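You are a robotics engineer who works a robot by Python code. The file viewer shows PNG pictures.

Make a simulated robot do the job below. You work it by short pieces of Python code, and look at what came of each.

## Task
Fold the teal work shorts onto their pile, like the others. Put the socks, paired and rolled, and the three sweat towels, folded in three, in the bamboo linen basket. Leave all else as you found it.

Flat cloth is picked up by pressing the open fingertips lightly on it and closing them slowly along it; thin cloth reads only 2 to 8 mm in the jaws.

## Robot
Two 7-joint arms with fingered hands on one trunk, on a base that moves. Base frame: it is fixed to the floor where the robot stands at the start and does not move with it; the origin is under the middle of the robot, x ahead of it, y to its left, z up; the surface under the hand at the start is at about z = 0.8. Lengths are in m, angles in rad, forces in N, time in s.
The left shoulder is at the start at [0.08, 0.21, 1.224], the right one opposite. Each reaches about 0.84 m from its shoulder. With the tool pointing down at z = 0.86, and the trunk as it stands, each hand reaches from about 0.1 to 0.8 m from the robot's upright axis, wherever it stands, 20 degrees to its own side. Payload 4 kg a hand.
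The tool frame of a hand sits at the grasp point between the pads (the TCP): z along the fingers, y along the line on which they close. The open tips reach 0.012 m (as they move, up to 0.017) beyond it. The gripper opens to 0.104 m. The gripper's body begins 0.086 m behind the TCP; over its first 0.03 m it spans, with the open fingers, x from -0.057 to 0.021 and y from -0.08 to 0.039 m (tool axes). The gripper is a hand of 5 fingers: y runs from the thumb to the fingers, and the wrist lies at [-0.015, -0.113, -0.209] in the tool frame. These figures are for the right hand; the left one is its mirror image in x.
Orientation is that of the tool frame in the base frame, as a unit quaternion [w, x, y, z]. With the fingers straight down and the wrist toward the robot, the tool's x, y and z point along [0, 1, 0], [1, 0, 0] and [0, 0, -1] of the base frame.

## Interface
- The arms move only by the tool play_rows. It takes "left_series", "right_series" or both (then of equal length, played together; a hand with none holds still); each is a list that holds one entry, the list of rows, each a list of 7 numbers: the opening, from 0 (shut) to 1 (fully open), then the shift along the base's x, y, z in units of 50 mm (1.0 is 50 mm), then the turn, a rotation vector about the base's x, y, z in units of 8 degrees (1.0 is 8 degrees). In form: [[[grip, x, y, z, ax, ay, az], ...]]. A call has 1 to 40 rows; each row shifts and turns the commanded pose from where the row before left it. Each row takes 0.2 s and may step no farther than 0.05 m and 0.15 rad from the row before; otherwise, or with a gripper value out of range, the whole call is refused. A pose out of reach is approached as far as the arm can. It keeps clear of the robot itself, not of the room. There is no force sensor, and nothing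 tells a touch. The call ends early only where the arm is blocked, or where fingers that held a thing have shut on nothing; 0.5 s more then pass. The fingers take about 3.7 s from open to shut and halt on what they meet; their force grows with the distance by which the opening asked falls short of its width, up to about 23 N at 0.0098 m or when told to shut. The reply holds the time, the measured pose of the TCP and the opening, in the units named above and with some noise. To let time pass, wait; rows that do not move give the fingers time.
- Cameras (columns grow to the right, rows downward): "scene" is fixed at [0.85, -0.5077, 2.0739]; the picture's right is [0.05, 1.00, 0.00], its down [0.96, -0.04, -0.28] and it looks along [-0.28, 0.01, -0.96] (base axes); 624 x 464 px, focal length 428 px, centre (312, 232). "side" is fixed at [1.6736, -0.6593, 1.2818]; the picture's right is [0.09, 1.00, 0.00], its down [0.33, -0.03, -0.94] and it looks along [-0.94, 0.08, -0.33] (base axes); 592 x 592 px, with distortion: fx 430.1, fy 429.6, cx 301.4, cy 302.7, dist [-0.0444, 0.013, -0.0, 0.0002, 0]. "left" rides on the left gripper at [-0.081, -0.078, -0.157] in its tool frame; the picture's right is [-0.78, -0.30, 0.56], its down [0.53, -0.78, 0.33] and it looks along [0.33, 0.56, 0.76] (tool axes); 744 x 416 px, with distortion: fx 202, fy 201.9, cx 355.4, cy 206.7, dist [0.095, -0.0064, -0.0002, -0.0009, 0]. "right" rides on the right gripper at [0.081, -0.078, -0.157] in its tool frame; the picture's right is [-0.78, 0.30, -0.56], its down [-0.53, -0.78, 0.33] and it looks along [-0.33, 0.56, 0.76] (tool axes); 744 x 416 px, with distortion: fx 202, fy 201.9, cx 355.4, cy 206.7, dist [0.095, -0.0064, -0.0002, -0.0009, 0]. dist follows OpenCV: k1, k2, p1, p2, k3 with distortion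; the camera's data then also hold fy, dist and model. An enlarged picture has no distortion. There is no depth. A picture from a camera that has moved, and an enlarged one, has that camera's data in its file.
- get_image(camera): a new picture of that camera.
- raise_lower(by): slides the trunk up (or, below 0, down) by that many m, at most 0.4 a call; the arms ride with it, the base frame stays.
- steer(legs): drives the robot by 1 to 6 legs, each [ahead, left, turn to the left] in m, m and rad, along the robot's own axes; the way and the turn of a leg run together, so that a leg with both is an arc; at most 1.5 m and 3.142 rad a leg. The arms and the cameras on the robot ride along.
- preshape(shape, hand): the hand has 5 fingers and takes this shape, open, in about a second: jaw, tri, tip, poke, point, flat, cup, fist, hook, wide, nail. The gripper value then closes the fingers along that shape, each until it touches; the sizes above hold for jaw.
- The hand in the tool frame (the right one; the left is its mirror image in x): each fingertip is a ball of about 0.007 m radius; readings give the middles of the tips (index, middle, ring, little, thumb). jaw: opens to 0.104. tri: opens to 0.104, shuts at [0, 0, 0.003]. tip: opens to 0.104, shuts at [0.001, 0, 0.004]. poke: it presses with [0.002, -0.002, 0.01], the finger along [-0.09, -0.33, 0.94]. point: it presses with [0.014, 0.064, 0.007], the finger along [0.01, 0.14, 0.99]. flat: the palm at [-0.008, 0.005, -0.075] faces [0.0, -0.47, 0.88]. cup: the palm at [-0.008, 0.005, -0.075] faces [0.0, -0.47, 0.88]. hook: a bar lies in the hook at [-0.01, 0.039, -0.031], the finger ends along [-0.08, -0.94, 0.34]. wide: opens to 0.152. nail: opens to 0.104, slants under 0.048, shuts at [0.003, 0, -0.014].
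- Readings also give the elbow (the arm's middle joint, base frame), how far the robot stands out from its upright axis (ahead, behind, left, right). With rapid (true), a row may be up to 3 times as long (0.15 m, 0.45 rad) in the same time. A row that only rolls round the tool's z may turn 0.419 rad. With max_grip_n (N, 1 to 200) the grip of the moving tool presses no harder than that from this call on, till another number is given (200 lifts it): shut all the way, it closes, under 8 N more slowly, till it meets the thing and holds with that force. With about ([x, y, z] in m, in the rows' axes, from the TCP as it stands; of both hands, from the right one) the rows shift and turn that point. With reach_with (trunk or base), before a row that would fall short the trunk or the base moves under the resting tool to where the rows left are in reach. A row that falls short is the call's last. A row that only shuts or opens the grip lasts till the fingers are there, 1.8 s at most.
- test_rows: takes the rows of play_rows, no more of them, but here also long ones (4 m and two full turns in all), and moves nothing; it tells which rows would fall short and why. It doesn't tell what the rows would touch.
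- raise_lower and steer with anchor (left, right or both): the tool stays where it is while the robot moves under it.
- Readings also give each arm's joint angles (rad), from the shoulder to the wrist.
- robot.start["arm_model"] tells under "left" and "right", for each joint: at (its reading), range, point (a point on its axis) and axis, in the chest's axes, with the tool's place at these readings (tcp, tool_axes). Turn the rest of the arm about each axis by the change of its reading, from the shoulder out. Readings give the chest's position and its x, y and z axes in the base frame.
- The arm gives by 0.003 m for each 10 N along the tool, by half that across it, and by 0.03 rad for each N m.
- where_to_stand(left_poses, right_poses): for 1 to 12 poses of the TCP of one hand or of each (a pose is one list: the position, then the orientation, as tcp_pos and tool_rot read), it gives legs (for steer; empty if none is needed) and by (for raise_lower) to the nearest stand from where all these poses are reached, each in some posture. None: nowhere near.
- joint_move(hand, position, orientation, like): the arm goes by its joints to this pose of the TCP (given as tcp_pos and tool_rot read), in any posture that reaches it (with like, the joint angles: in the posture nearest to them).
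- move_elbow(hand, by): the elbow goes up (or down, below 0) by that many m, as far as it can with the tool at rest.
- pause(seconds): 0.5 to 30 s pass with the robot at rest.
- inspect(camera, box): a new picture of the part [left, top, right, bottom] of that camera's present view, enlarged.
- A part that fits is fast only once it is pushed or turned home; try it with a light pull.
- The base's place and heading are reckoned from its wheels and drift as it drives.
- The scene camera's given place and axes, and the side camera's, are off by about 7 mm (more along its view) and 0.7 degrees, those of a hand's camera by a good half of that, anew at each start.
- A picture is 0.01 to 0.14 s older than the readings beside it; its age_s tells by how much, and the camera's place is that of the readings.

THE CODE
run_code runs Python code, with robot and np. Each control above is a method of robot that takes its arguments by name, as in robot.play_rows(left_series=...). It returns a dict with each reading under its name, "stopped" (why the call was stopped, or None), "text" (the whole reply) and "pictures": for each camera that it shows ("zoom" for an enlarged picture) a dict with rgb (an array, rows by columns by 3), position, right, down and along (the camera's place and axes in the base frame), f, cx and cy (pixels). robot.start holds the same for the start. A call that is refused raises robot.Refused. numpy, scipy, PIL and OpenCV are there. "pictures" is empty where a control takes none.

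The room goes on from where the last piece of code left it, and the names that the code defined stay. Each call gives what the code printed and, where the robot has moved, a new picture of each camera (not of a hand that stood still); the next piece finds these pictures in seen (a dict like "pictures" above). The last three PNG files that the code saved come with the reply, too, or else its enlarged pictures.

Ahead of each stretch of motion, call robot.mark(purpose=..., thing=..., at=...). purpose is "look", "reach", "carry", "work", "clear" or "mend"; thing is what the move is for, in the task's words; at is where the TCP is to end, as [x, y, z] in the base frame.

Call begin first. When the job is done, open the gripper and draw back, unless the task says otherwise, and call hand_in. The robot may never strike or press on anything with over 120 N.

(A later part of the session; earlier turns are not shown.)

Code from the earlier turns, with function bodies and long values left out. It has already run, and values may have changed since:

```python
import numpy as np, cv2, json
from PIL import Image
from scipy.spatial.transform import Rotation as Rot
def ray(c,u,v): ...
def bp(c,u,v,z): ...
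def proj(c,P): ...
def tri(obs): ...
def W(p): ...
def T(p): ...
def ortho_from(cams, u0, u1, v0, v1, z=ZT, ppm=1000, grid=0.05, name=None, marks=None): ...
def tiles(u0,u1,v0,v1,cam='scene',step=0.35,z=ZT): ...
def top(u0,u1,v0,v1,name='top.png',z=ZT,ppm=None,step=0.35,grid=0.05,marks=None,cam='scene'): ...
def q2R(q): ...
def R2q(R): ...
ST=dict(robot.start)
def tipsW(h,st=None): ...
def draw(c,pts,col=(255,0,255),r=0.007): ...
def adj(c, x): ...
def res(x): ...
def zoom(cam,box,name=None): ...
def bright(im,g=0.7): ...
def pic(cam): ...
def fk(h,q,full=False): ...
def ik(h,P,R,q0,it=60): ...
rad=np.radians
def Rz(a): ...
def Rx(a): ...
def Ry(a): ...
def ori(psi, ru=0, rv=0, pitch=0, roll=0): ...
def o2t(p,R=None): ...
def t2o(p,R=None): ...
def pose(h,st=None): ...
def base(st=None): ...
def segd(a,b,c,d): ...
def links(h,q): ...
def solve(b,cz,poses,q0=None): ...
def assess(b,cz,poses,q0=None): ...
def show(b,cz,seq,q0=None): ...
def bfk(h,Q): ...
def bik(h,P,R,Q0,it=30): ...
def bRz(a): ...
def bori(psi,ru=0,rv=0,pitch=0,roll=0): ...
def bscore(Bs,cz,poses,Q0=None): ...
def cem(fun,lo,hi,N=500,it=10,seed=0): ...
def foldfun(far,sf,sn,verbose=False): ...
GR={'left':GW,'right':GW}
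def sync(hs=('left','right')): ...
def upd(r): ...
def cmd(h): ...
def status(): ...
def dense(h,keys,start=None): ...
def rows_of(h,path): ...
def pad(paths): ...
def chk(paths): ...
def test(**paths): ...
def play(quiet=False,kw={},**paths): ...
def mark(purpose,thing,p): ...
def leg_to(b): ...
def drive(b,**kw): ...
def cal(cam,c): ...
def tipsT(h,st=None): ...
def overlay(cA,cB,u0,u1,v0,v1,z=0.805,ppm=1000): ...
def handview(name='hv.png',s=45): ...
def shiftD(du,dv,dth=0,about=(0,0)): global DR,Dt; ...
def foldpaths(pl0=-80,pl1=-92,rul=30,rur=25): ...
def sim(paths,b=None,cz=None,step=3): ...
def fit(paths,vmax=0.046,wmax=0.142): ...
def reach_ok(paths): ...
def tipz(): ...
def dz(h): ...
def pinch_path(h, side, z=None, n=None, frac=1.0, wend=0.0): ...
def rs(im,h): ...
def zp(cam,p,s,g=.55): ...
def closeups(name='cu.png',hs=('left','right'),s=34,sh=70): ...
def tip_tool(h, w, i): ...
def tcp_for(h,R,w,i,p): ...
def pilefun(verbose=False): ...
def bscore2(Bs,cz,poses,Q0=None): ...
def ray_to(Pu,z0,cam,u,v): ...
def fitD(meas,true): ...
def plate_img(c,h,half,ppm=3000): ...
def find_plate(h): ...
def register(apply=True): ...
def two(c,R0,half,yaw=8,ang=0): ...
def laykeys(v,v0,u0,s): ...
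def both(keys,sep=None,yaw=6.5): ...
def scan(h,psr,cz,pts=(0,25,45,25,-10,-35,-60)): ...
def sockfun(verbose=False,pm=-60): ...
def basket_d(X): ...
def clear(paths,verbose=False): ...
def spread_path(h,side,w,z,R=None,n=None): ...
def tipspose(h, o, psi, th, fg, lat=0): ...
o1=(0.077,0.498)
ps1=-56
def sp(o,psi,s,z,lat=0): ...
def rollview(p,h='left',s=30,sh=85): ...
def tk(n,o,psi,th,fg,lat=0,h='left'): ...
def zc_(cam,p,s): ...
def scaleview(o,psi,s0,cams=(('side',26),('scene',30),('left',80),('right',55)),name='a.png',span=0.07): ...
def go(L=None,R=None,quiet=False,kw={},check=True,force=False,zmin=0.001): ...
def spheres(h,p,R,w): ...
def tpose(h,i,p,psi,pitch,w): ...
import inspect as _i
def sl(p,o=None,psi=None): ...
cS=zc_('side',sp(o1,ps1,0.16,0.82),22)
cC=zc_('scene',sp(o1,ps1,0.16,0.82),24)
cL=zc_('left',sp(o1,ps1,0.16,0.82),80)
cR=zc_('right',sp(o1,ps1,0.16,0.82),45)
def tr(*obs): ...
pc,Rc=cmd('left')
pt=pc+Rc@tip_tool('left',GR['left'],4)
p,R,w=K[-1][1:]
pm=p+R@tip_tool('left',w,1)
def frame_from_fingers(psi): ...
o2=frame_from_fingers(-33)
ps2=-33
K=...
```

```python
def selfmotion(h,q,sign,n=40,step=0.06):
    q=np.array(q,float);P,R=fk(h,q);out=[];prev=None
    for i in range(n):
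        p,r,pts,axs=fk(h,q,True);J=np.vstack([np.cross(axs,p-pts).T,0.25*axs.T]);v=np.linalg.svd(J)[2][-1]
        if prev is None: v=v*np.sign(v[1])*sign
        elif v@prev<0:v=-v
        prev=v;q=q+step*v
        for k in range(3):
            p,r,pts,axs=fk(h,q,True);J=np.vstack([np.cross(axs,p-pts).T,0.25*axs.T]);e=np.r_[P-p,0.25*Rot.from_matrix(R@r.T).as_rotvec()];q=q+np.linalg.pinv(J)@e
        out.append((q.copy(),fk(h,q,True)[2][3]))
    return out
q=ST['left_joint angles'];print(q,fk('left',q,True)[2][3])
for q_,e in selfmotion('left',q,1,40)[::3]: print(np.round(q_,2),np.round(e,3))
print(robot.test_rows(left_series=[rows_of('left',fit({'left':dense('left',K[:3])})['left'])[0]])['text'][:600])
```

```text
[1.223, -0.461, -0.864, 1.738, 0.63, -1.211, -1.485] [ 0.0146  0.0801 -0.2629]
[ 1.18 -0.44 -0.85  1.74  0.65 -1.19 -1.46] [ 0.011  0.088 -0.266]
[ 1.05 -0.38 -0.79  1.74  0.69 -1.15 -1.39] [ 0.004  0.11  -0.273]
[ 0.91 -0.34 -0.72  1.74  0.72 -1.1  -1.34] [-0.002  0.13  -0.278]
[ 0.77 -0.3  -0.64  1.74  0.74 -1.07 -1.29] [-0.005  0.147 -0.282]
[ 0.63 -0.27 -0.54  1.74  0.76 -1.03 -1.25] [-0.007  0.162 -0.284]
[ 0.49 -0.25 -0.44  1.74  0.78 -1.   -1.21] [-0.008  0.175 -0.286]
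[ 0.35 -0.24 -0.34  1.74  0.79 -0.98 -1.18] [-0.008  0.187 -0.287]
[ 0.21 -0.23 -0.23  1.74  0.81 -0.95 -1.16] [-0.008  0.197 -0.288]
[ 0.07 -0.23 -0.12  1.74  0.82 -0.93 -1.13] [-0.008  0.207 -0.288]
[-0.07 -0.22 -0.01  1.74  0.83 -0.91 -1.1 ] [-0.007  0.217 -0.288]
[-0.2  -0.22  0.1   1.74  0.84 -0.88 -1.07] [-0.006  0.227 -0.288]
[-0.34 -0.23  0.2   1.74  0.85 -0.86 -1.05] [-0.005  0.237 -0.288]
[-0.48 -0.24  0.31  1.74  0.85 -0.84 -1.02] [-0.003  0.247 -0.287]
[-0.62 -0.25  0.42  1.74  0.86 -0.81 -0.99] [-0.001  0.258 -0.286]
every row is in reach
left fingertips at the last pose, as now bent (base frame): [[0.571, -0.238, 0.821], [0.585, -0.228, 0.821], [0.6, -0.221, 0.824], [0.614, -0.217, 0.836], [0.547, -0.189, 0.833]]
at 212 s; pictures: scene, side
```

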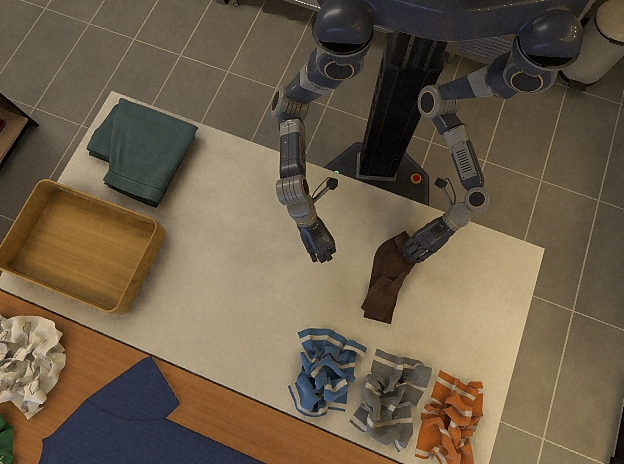

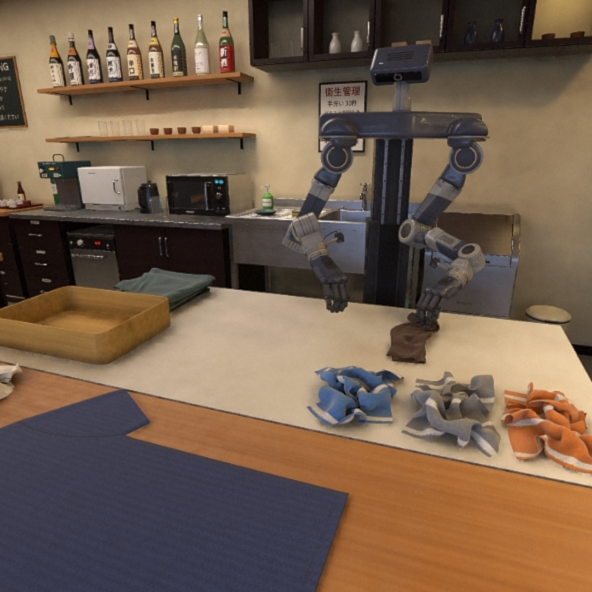

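```python
r=robot.move_elbow(hand='left',by=-0.03);print(r['text'][:300]);upd(r);status()
print([sl(x,o2,ps2) for x in tipsT('left')])
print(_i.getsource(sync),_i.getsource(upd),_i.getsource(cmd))
```

```text
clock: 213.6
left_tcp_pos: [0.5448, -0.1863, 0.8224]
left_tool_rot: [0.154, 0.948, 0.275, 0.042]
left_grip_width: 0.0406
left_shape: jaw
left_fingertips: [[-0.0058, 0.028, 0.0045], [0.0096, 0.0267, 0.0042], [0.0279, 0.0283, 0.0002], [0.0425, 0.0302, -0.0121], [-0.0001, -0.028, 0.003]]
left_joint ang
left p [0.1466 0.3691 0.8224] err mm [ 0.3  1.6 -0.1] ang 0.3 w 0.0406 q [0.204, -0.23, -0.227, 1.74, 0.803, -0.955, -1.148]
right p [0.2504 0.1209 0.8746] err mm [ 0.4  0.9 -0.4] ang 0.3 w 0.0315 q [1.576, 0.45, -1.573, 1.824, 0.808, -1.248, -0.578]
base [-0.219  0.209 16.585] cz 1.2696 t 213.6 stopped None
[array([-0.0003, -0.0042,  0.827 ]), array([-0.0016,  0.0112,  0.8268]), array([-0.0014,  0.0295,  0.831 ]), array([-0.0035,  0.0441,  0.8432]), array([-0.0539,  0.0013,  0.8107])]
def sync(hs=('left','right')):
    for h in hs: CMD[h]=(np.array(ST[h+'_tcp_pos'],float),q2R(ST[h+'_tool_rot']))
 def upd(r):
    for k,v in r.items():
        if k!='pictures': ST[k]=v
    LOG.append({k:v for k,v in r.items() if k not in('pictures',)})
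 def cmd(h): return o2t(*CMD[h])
at 214 s; pictures: scene, side
```

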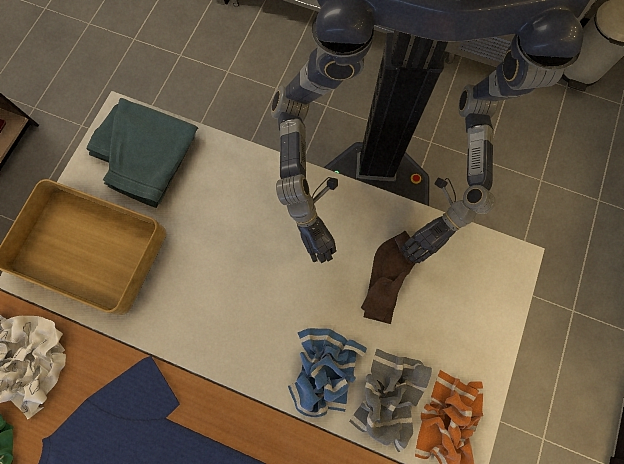

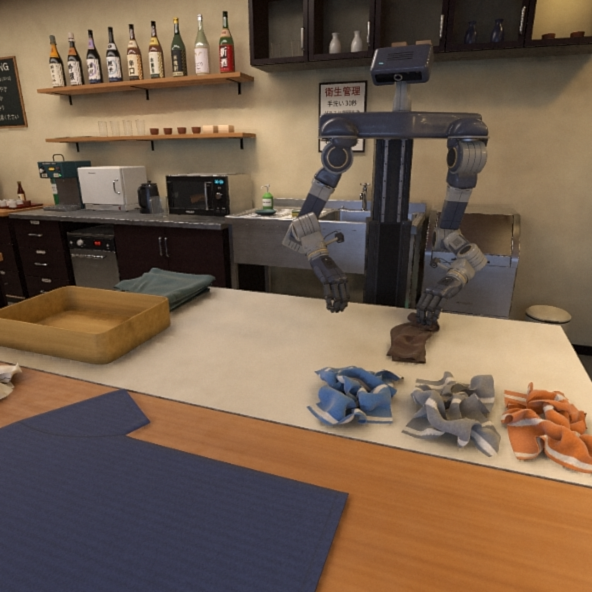

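```python
sync(('left',))
r=go(L=K,zmin=-0.002)
print([sl(x,o2,ps2) for x in tipsT('left')])
scaleview(o2,ps2,0.02,name='sv.png')
```

```text
left p [0.1853 0.342  0.8323] err mm [ 0.8 -0.7  0.1] ang 0.4 w 0.0225 q [-0.175, 0.534, -0.508, 1.264, 0.269, -1.651, -0.201]
right p [0.251  0.1203 0.8744] err mm [ 1.   0.3 -0.6] ang 0.3 w 0.0315 q [1.581, 0.449, -1.576, 1.827, 0.806, -1.25, -0.579]
base [-0.219  0.209 16.585] cz 1.2696 t 216.4 stopped None
[array([ 0.0316, -0.0069,  0.8198]), array([0.0324, 0.0105, 0.8187]), array([0.0346, 0.0277, 0.8209]), array([0.044 , 0.0434, 0.831 ]), array([ 0.0007, -0.    ,  0.8399])]
at 217 s; pictures: scene, left, side, sv.png
```

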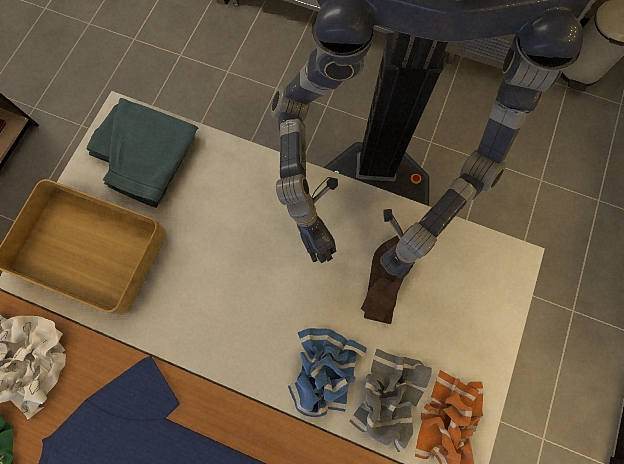

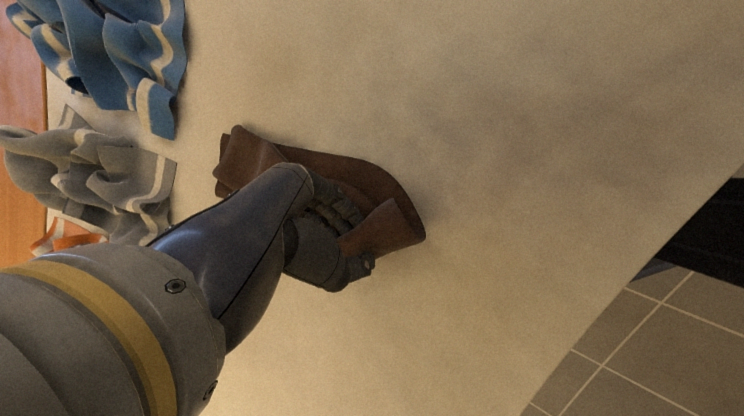

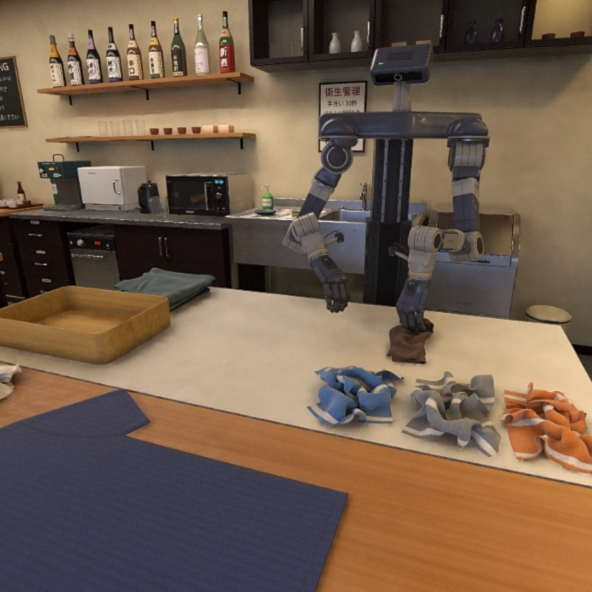

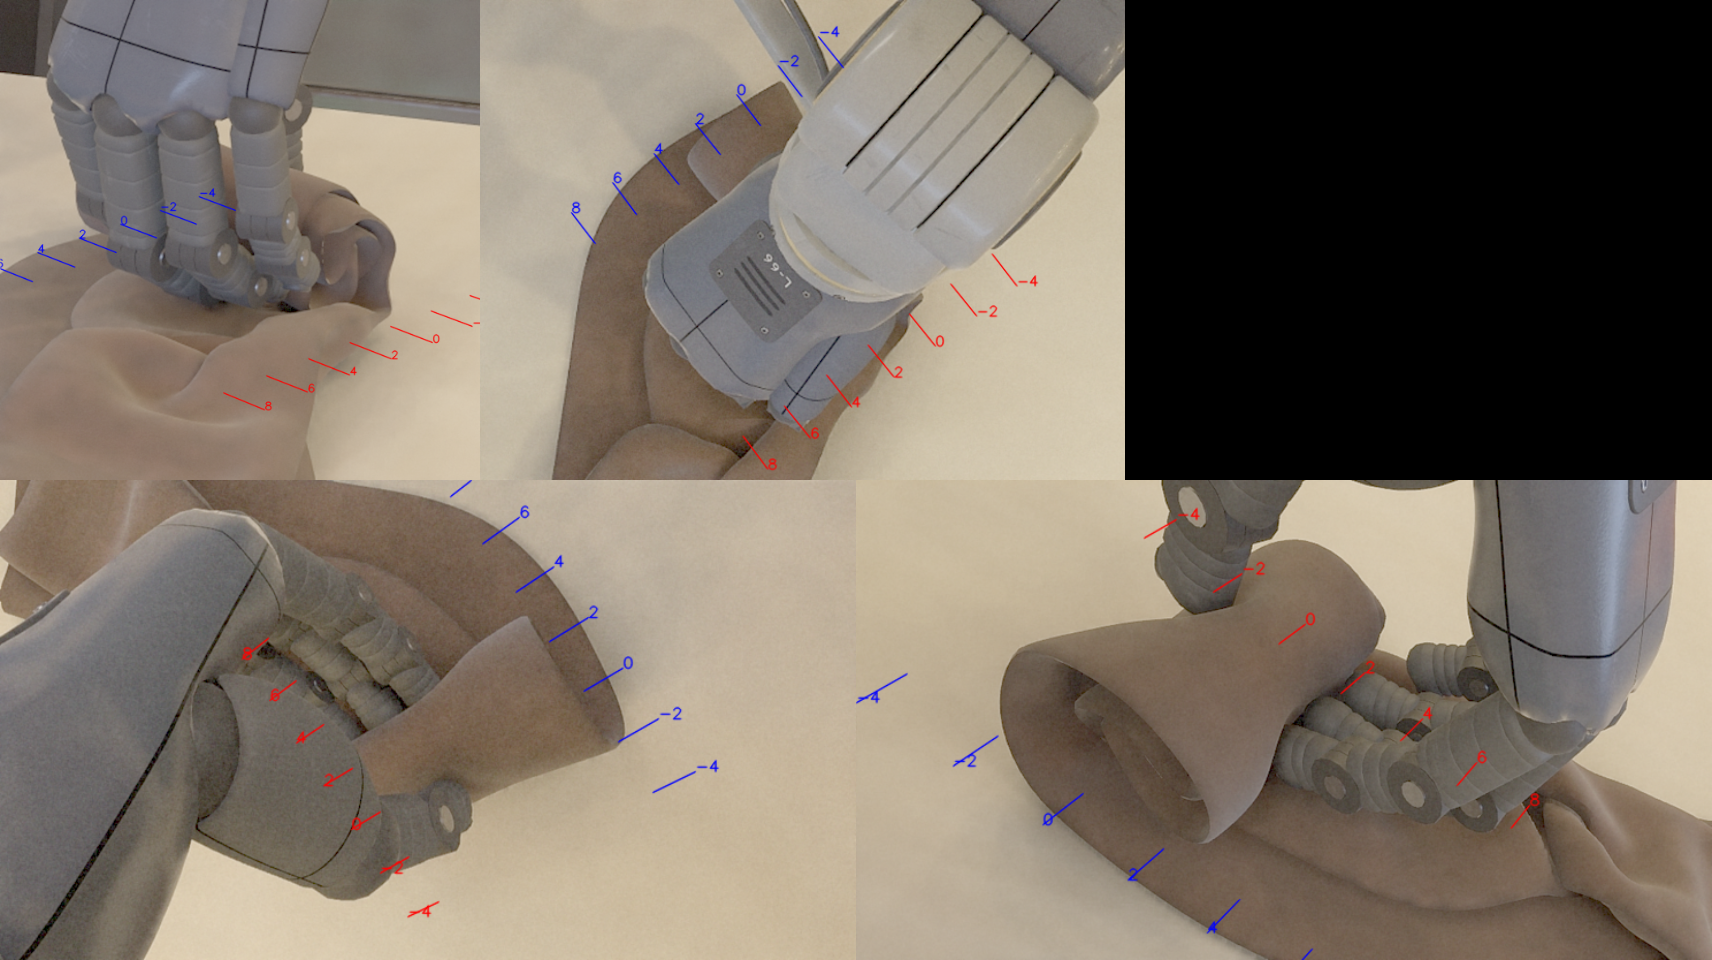

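```python
K=[tk(2,o2,ps2,(0.012,0.8395),(0.039,0.818)),
   tk(2,o2,ps2,(0.022,0.836),(0.056,0.820)),
   tk(2,o2,ps2,(0.032,0.832),(0.074,0.831))]
r=go(L=K,zmin=-0.002)
print([sl(x,o2,ps2) for x in tipsT('left')])
scaleview(o2,ps2,0.03,name='sv.png')
```

```text
left p [0.2142 0.3243 0.8355] err mm [0.3 0.7 0.5] ang 0.2 w 0.0277 q [-0.023, 0.204, -0.438, 1.564, 0.342, -1.145, -0.426]
right p [0.2506 0.1206 0.8745] err mm [ 0.6  0.6 -0.5] ang 0.3 w 0.0315 q [1.578, 0.45, -1.574, 1.826, 0.808, -1.248, -0.579]
base [-0.219  0.209 16.585] cz 1.2696 t 218.6 stopped None
[array([ 0.0731, -0.0053,  0.8319]), array([0.0731, 0.0117, 0.8319]), array([0.0734, 0.0288, 0.8361]), array([0.0762, 0.0423, 0.8479]), array([0.0306, 0.0009, 0.8326])]
at 219 s; pictures: scene, left, side, sv.png
```

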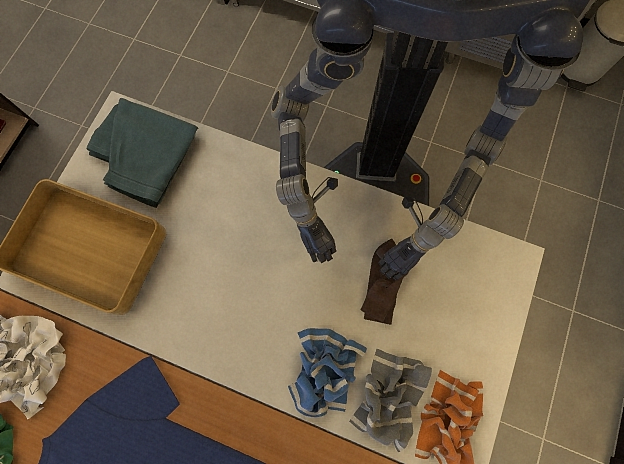

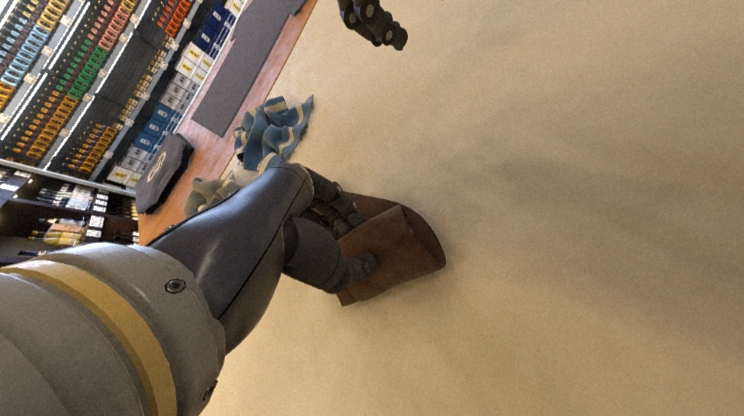

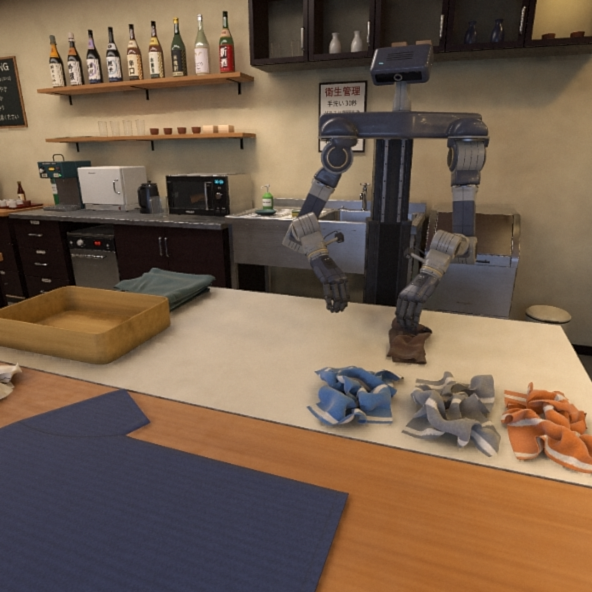

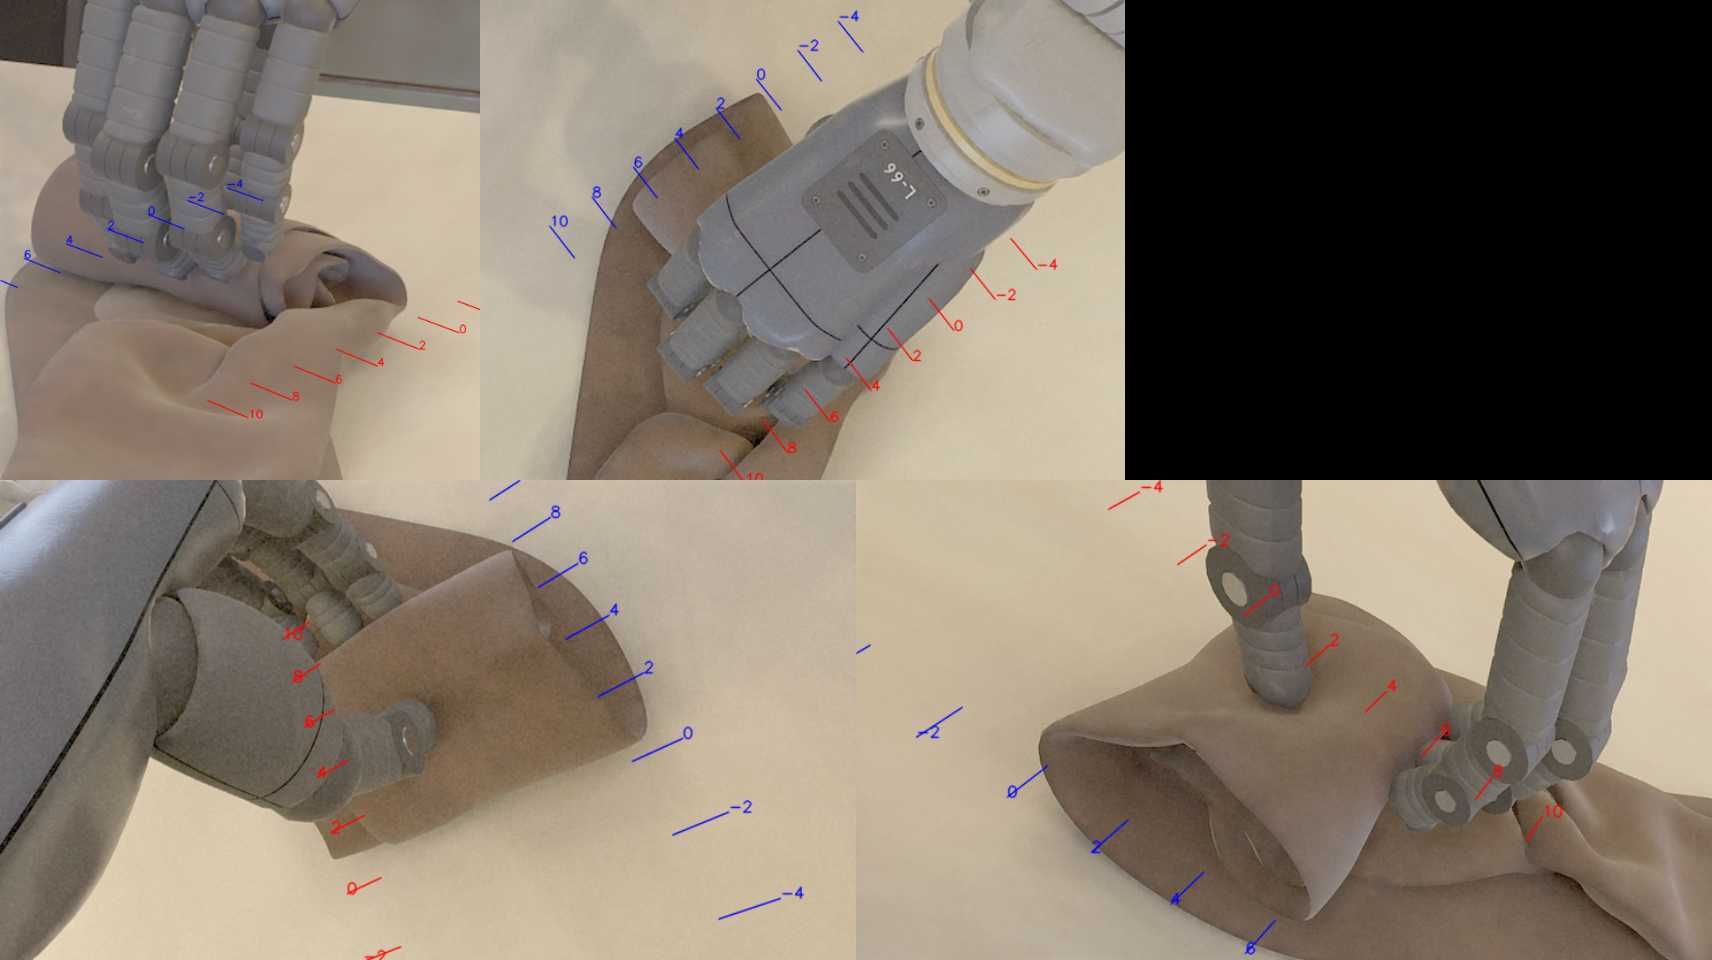

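```python
def quad(p,ss=(24,26,90,55)):
    global cS,cC,cL,cR
    cS,cC,cL,cR=[zc_(c,p,s) for c,s in zip(('side','scene','left','right'),ss)]
    Image.fromarray(np.hstack([bright(cS['rgb'],.45),np.pad(bright(cC['rgb'],.45),((0,128),(0,0),(0,0)))])).save('a.png')
    Image.fromarray(np.hstack([bright(cL['rgb'],.45),bright(cR['rgb'],.45)])).save('b.png')
quad(sp(o2,ps2,0.035,0.82))
top(0.1,0.45,0.2,0.48,'t.png',ppm=2400,grid=0.02)
```

```text
at 219 s; pictures: a.png, b.png, t.png
```

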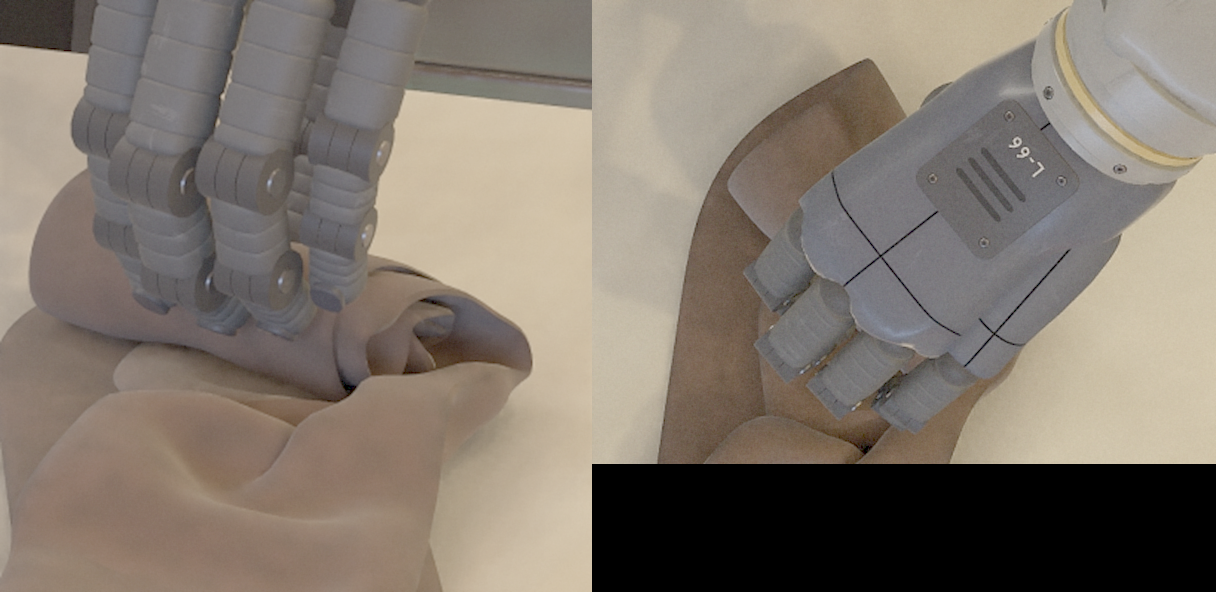

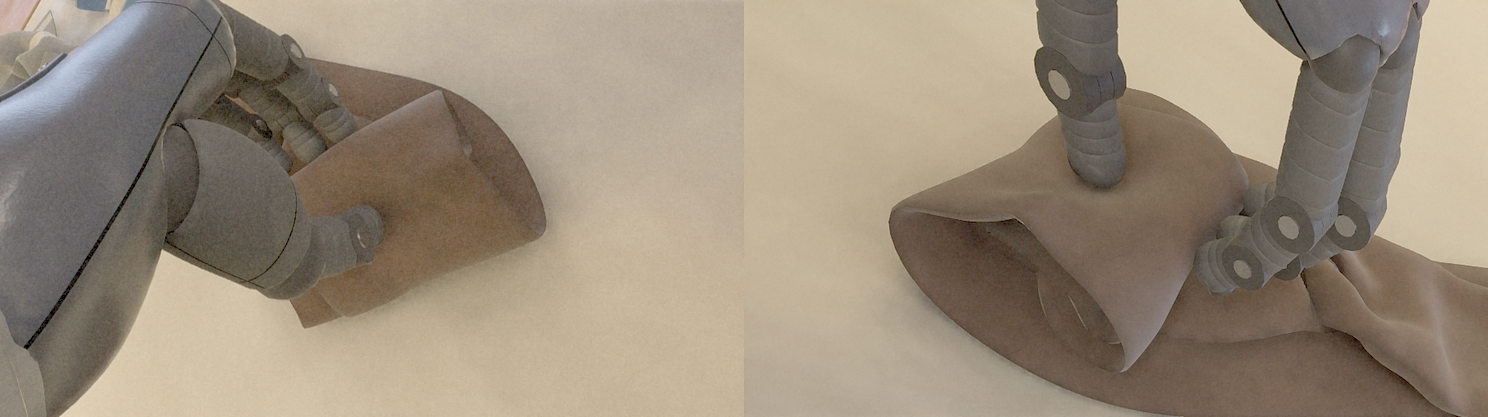

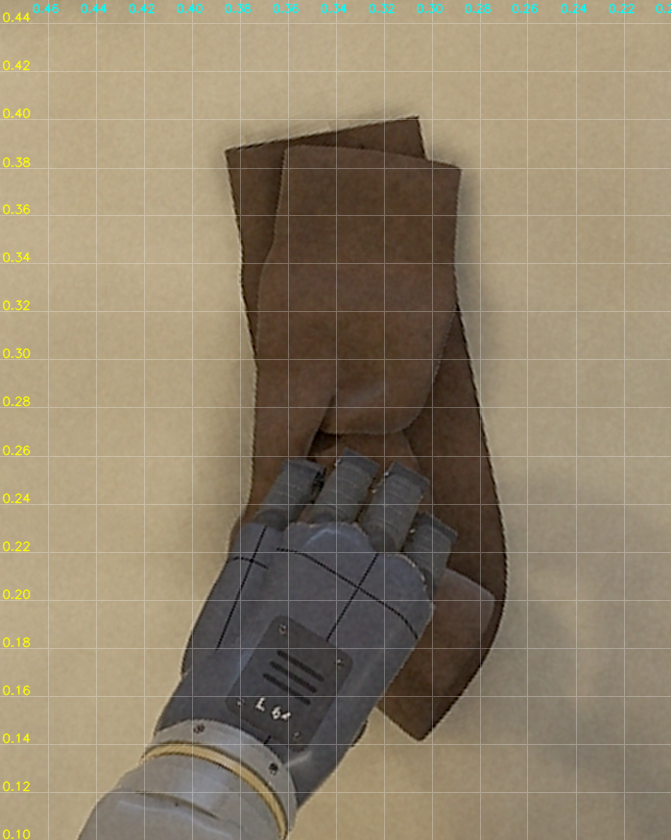

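```python
def tr(*obs):
    p,e=tri(obs);p=T(p);return np.round(p,4),e
print('front outer',tr((cL,443,91),(cR,1130-744,350),(cC,728-592,180),(cS,30,270)))
print('rear outer',tr((cL,545,230),(cR,890-744,220),(cC,870-592,60)))
print('front inner',tr((cS,336,350),(cR,1245-744,175)))
print('rear inner',tr((cS,532,360),(cL,304,327)))
print(tipsT('left').round(4))
```

```text
front outer (array([0.2024, 0.2752, 0.8186]), [0.0023, 0.0036, 0.003, 0.0022])
rear outer (array([0.144 , 0.3054, 0.8155]), [0.0014, 0.0017, 0.0025])
front inner (array([0.2439, 0.3492, 0.8287]), [0.0048, 0.0048])
rear inner (array([0.2061, 0.3889, 0.814 ]), [0.0025, 0.0025])
[[0.2279 0.3082 0.8319]
 [0.2372 0.3225 0.8319]
 [0.2468 0.3366 0.8361]
 [0.2565 0.3464 0.8479]
 [0.1957 0.3365 0.8326]]
at 219 s; pictures: none, as the robot has not moved
```

```python
def tipcmd(i,h='left'):
    pc,Rc=cmd(h);return pc+Rc@tip_tool(h,GR[h],i)
def handover(pt,psi_land,psi_new,zf,dist,zt=0.8105,zup=0.846):
    p0=tipcmd(4);psi0=np.degrees(np.arctan2(cmd('left')[1][1,1],cmd('left')[1][0,1]))
    K=[(3,*tpose('left',4,(p0+pt)/2,(psi0+psi_land)/2,24,0.028)),(2,*tpose('left',4,pt,psi_land,24,0.008))]
    pl=np.degrees(np.arctan2(zf+0.0004-pt[2],0.020))+3.5
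    K+=[(3,*tpose('left',4,pt,psi_land,pl,0.005))]
    p,R,w=K[-1][1:];pm=p+R@tip_tool('left',w,1);pm[2]=zf
    def key(n,d,z,psi):
        L=np.hypot(d,zf-z);return (n,*tpose('left',1,pm,psi,np.degrees(np.arctan2(zf-z,d)+0.0013/L),L-0.015))
    K+=[key(2,0.034,zup-0.003,(psi_land+psi_new)/2),key(2,dist-0.012,zup,psi_new),key(2,dist,0.828,psi_new),key(2,dist-0.002,zt,psi_new)]
    for k in K: print(np.round(k[1]+k[2]@tip_tool('left',k[3],4),4),np.round(k[1]+k[2]@tip_tool('left',k[3],1),4),round(k[3],3))
    return K
K=handover(np.array([0.207,0.3345,0.831]),-8,3,0.8285,0.078)
mark('work','socks',K[-1][1])
r=go(L=K,zmin=-0.002)
o3=frame_from_fingers(3);ps3=3;print(o3)
scaleview(o3,ps3,-0.01,name='sv.png')
```

```text
[0.2015 0.3349 0.8314] [0.2427 0.3312 0.8478] 0.028
[0.207  0.3345 0.831 ] [0.2299 0.3424 0.8392] 0.008
[0.207  0.3345 0.831 ] [0.2283 0.3426 0.8288] 0.005
[0.1938 0.3331 0.843 ] [0.2283 0.3426 0.8285] 0.022
[0.1629 0.3282 0.846 ] [0.2283 0.3426 0.8285] 0.053
[0.1509 0.3276 0.828 ] [0.2283 0.3426 0.8285] 0.063
[0.1529 0.3277 0.8105] [0.2283 0.3426 0.8285] 0.063
left p [0.1905 0.3301 0.8235] err mm [0.2 0.5 0.4] ang 0.5 w 0.0623 q [0.037, -0.133, -0.646, 1.689, -0.504, -0.763, 0.546]
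right p [0.2503 0.1204 0.8747] err mm [ 0.3  0.4 -0.3] ang 0.3 w 0.0315 q [1.576, 0.45, -1.573, 1.824, 0.808, -1.248, -0.578]
base [-0.219  0.209 16.585] cz 1.2696 t 223.1 stopped None
[0.2288 0.3316]
at 223 s; pictures: scene, left, side, sv.png
```

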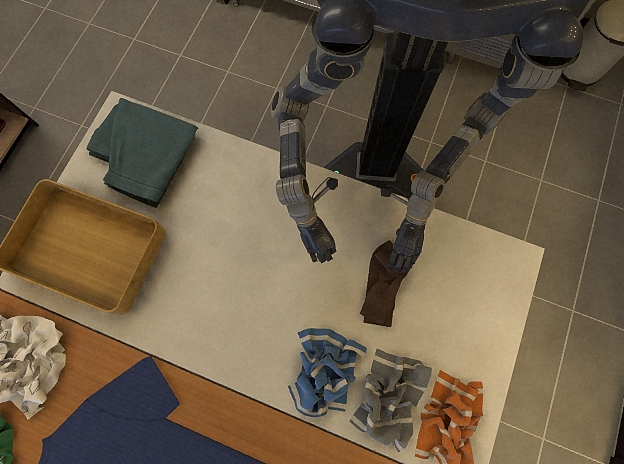

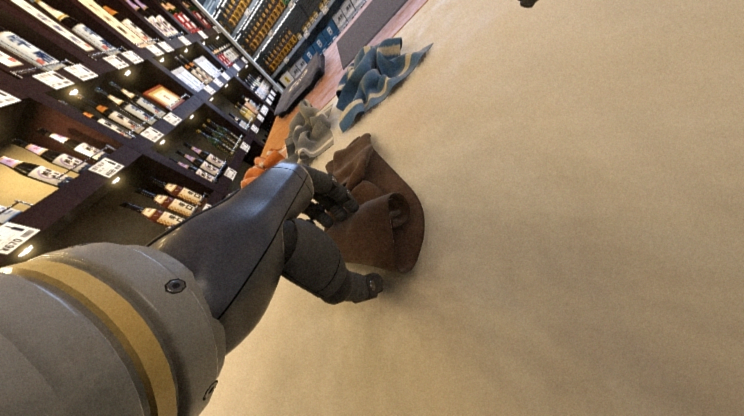

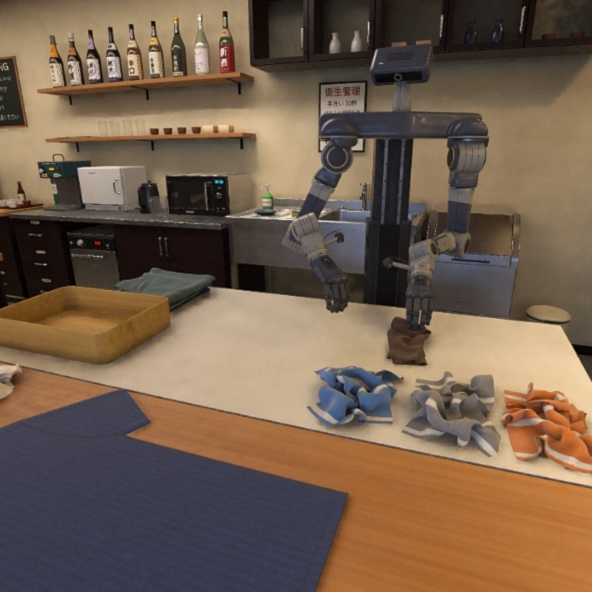

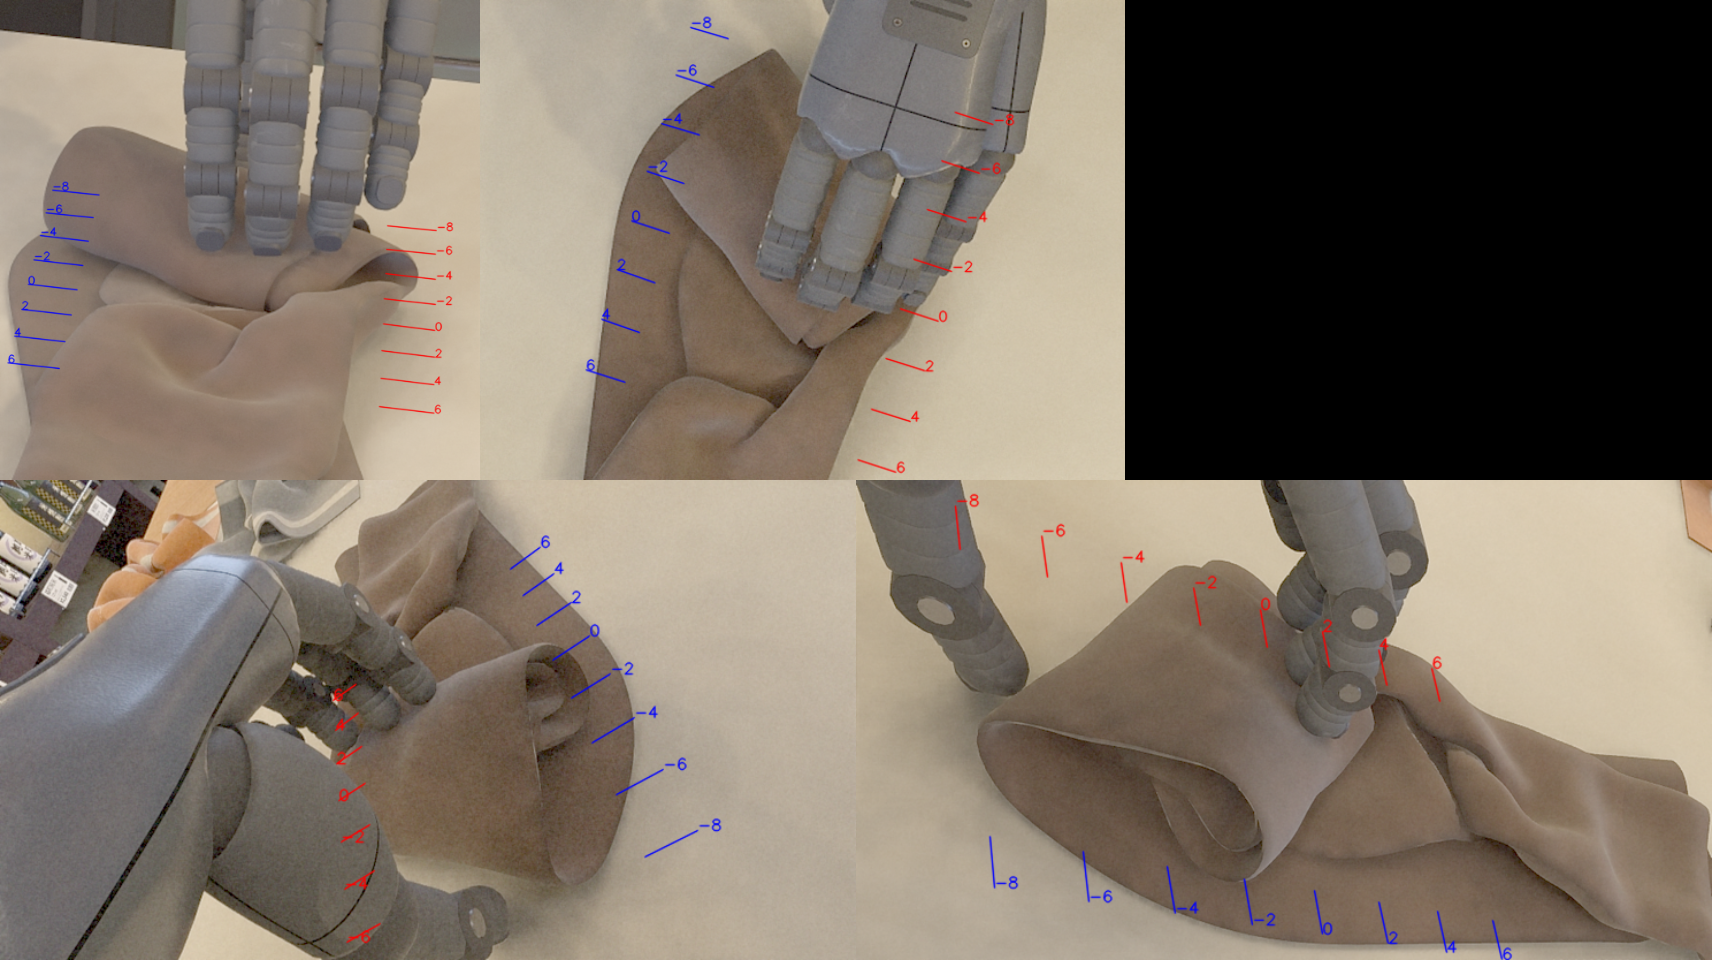

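```python
pi_=tipcmd(0);ps3=-12;n3=np.array([-np.sin(rad(ps3)),np.cos(rad(ps3))]);o3=pi_[:2]+0.0065*n3
K=[tk(3,o3,ps3,(-0.048,0.8090),(0,0.8285)),
   tk(2,o3,ps3,(-0.038,0.819),(0.008,0.828)),
   tk(3,o3,ps3,(-0.022,0.835),(0.020,0.824)),
   tk(3,o3,ps3,(-0.003,0.845),(0.032,0.820))]
r=go(L=K,zmin=-0.002)
print([sl(x,o3,ps3) for x in tipsT('left')])
scaleview(o3,ps3,0.01,name='sv.png')
```

```text
left p [0.247  0.3275 0.8356] err mm [ 0.5 -0.5  0.2] ang 0.2 w 0.0218 q [-0.297, 0.754, -0.41, 0.918, 0.269, -1.576, 0.12]
right p [0.251  0.1201 0.8745] err mm [ 1.   0.1 -0.5] ang 0.3 w 0.0315 q [1.58, 0.45, -1.574, 1.831, 0.806, -1.251, -0.578]
base [-0.219  0.209 16.585] cz 1.2688 t 226.2 stopped None
[array([ 0.0297, -0.0073,  0.822 ]), array([0.0286, 0.01  , 0.8232]), array([0.0267, 0.027 , 0.8291]), array([0.0359, 0.0424, 0.8389]), array([-0.    , -0.0017,  0.8441])]
at 226 s; pictures: scene, left, side, sv.png
```

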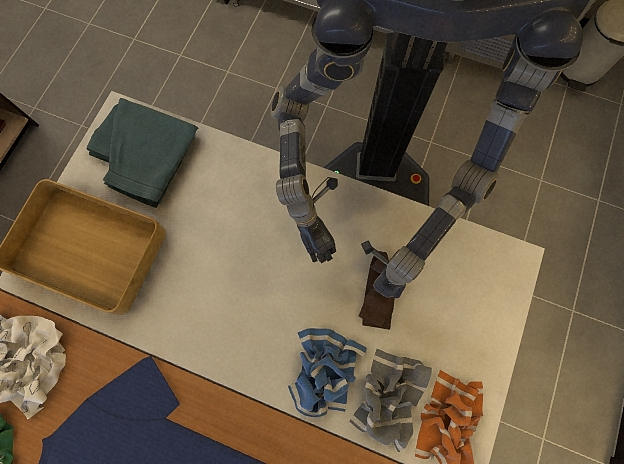

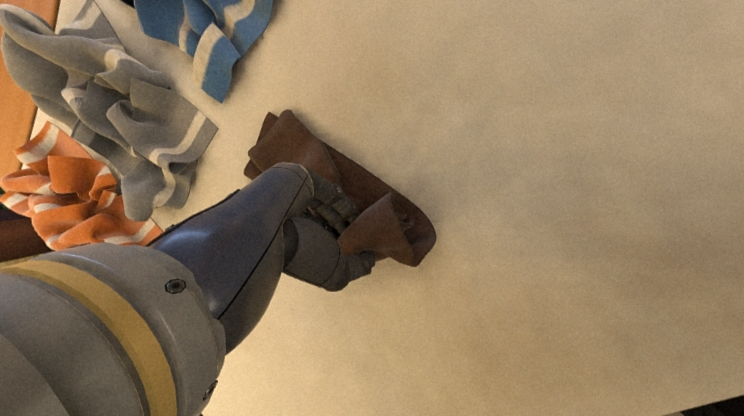

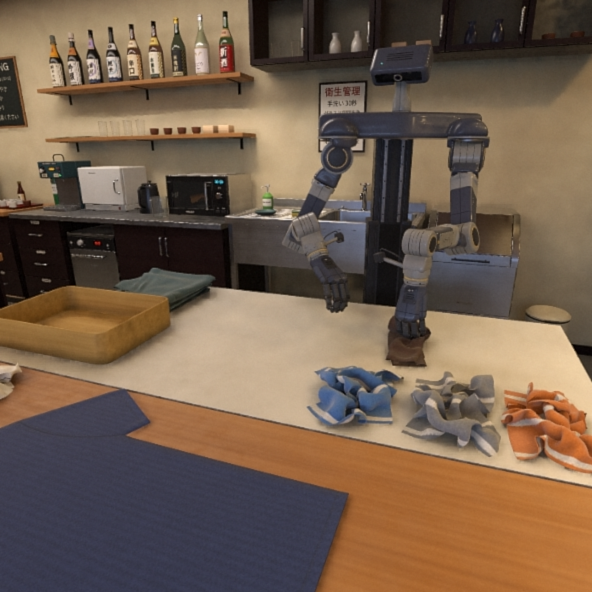

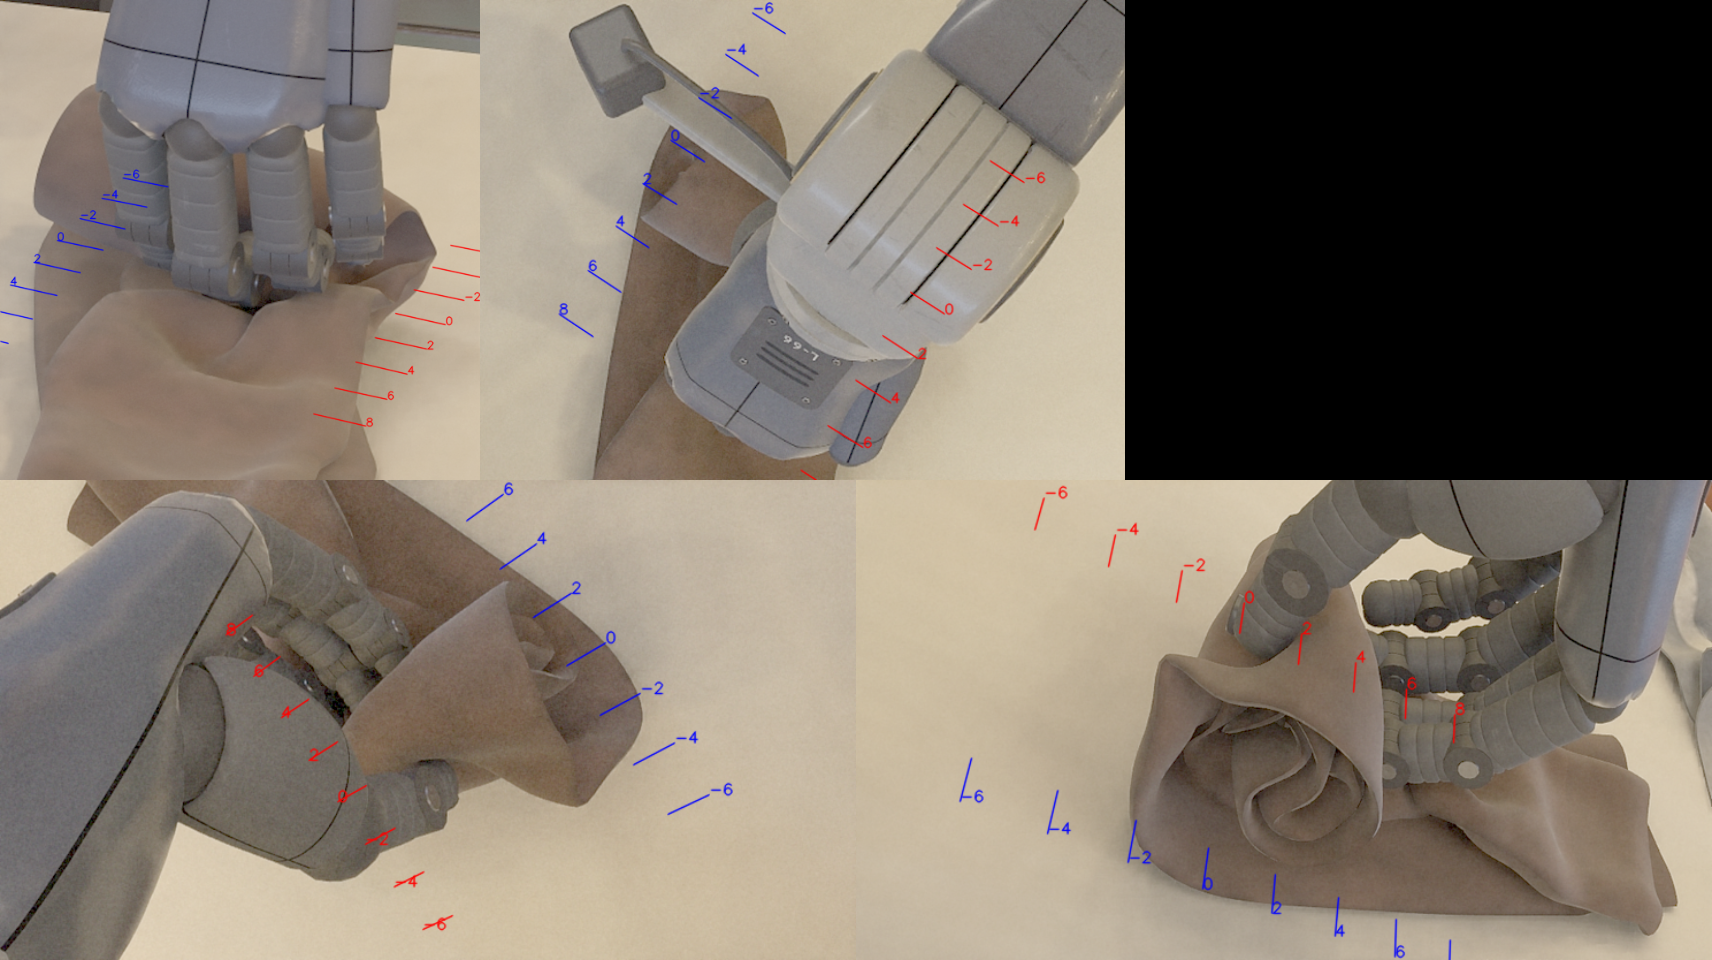

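```python
K=[tk(2,o3,ps3,(0.013,0.845),(0.043,0.821)),
   tk(2,o3,ps3,(0.028,0.8405),(0.065,0.825),0.003),
   tk(2,o3,ps3,(0.043,0.835),(0.088,0.840),0.006)]
r=go(L=K,zmin=-0.002)
print([sl(x,o3,ps3) for x in tipsT('left')]);print(tipsT('left').round(4))
scaleview(o3,ps3,0.04,name='sv.png')
```

```text
left p [0.2958 0.3243 0.8411] err mm [0.6 0.5 0.1] ang 0.4 w 0.0305 q [-0.147, 0.328, -0.428, 1.386, 0.065, -0.899, 0.091]
right p [0.2504 0.1204 0.8747] err mm [ 0.4  0.4 -0.3] ang 0.3 w 0.0315 q [1.576, 0.45, -1.573, 1.827, 0.808, -1.251, -0.578]
base [-0.219  0.209 16.585] cz 1.2688 t 228.4 stopped None
[array([ 0.0875, -0.    ,  0.8404]), array([0.0875, 0.0172, 0.8402]), array([0.0869, 0.0345, 0.8444]), array([0.087 , 0.0497, 0.8576]), array([0.0438, 0.0066, 0.8348])]
[[0.316  0.3133 0.8404]
 [0.3195 0.3301 0.8402]
 [0.3226 0.3472 0.8444]
 [0.3258 0.362  0.8576]
 [0.2746 0.3288 0.8348]]
at 231 s; pictures: scene, left, side, sv.png
```

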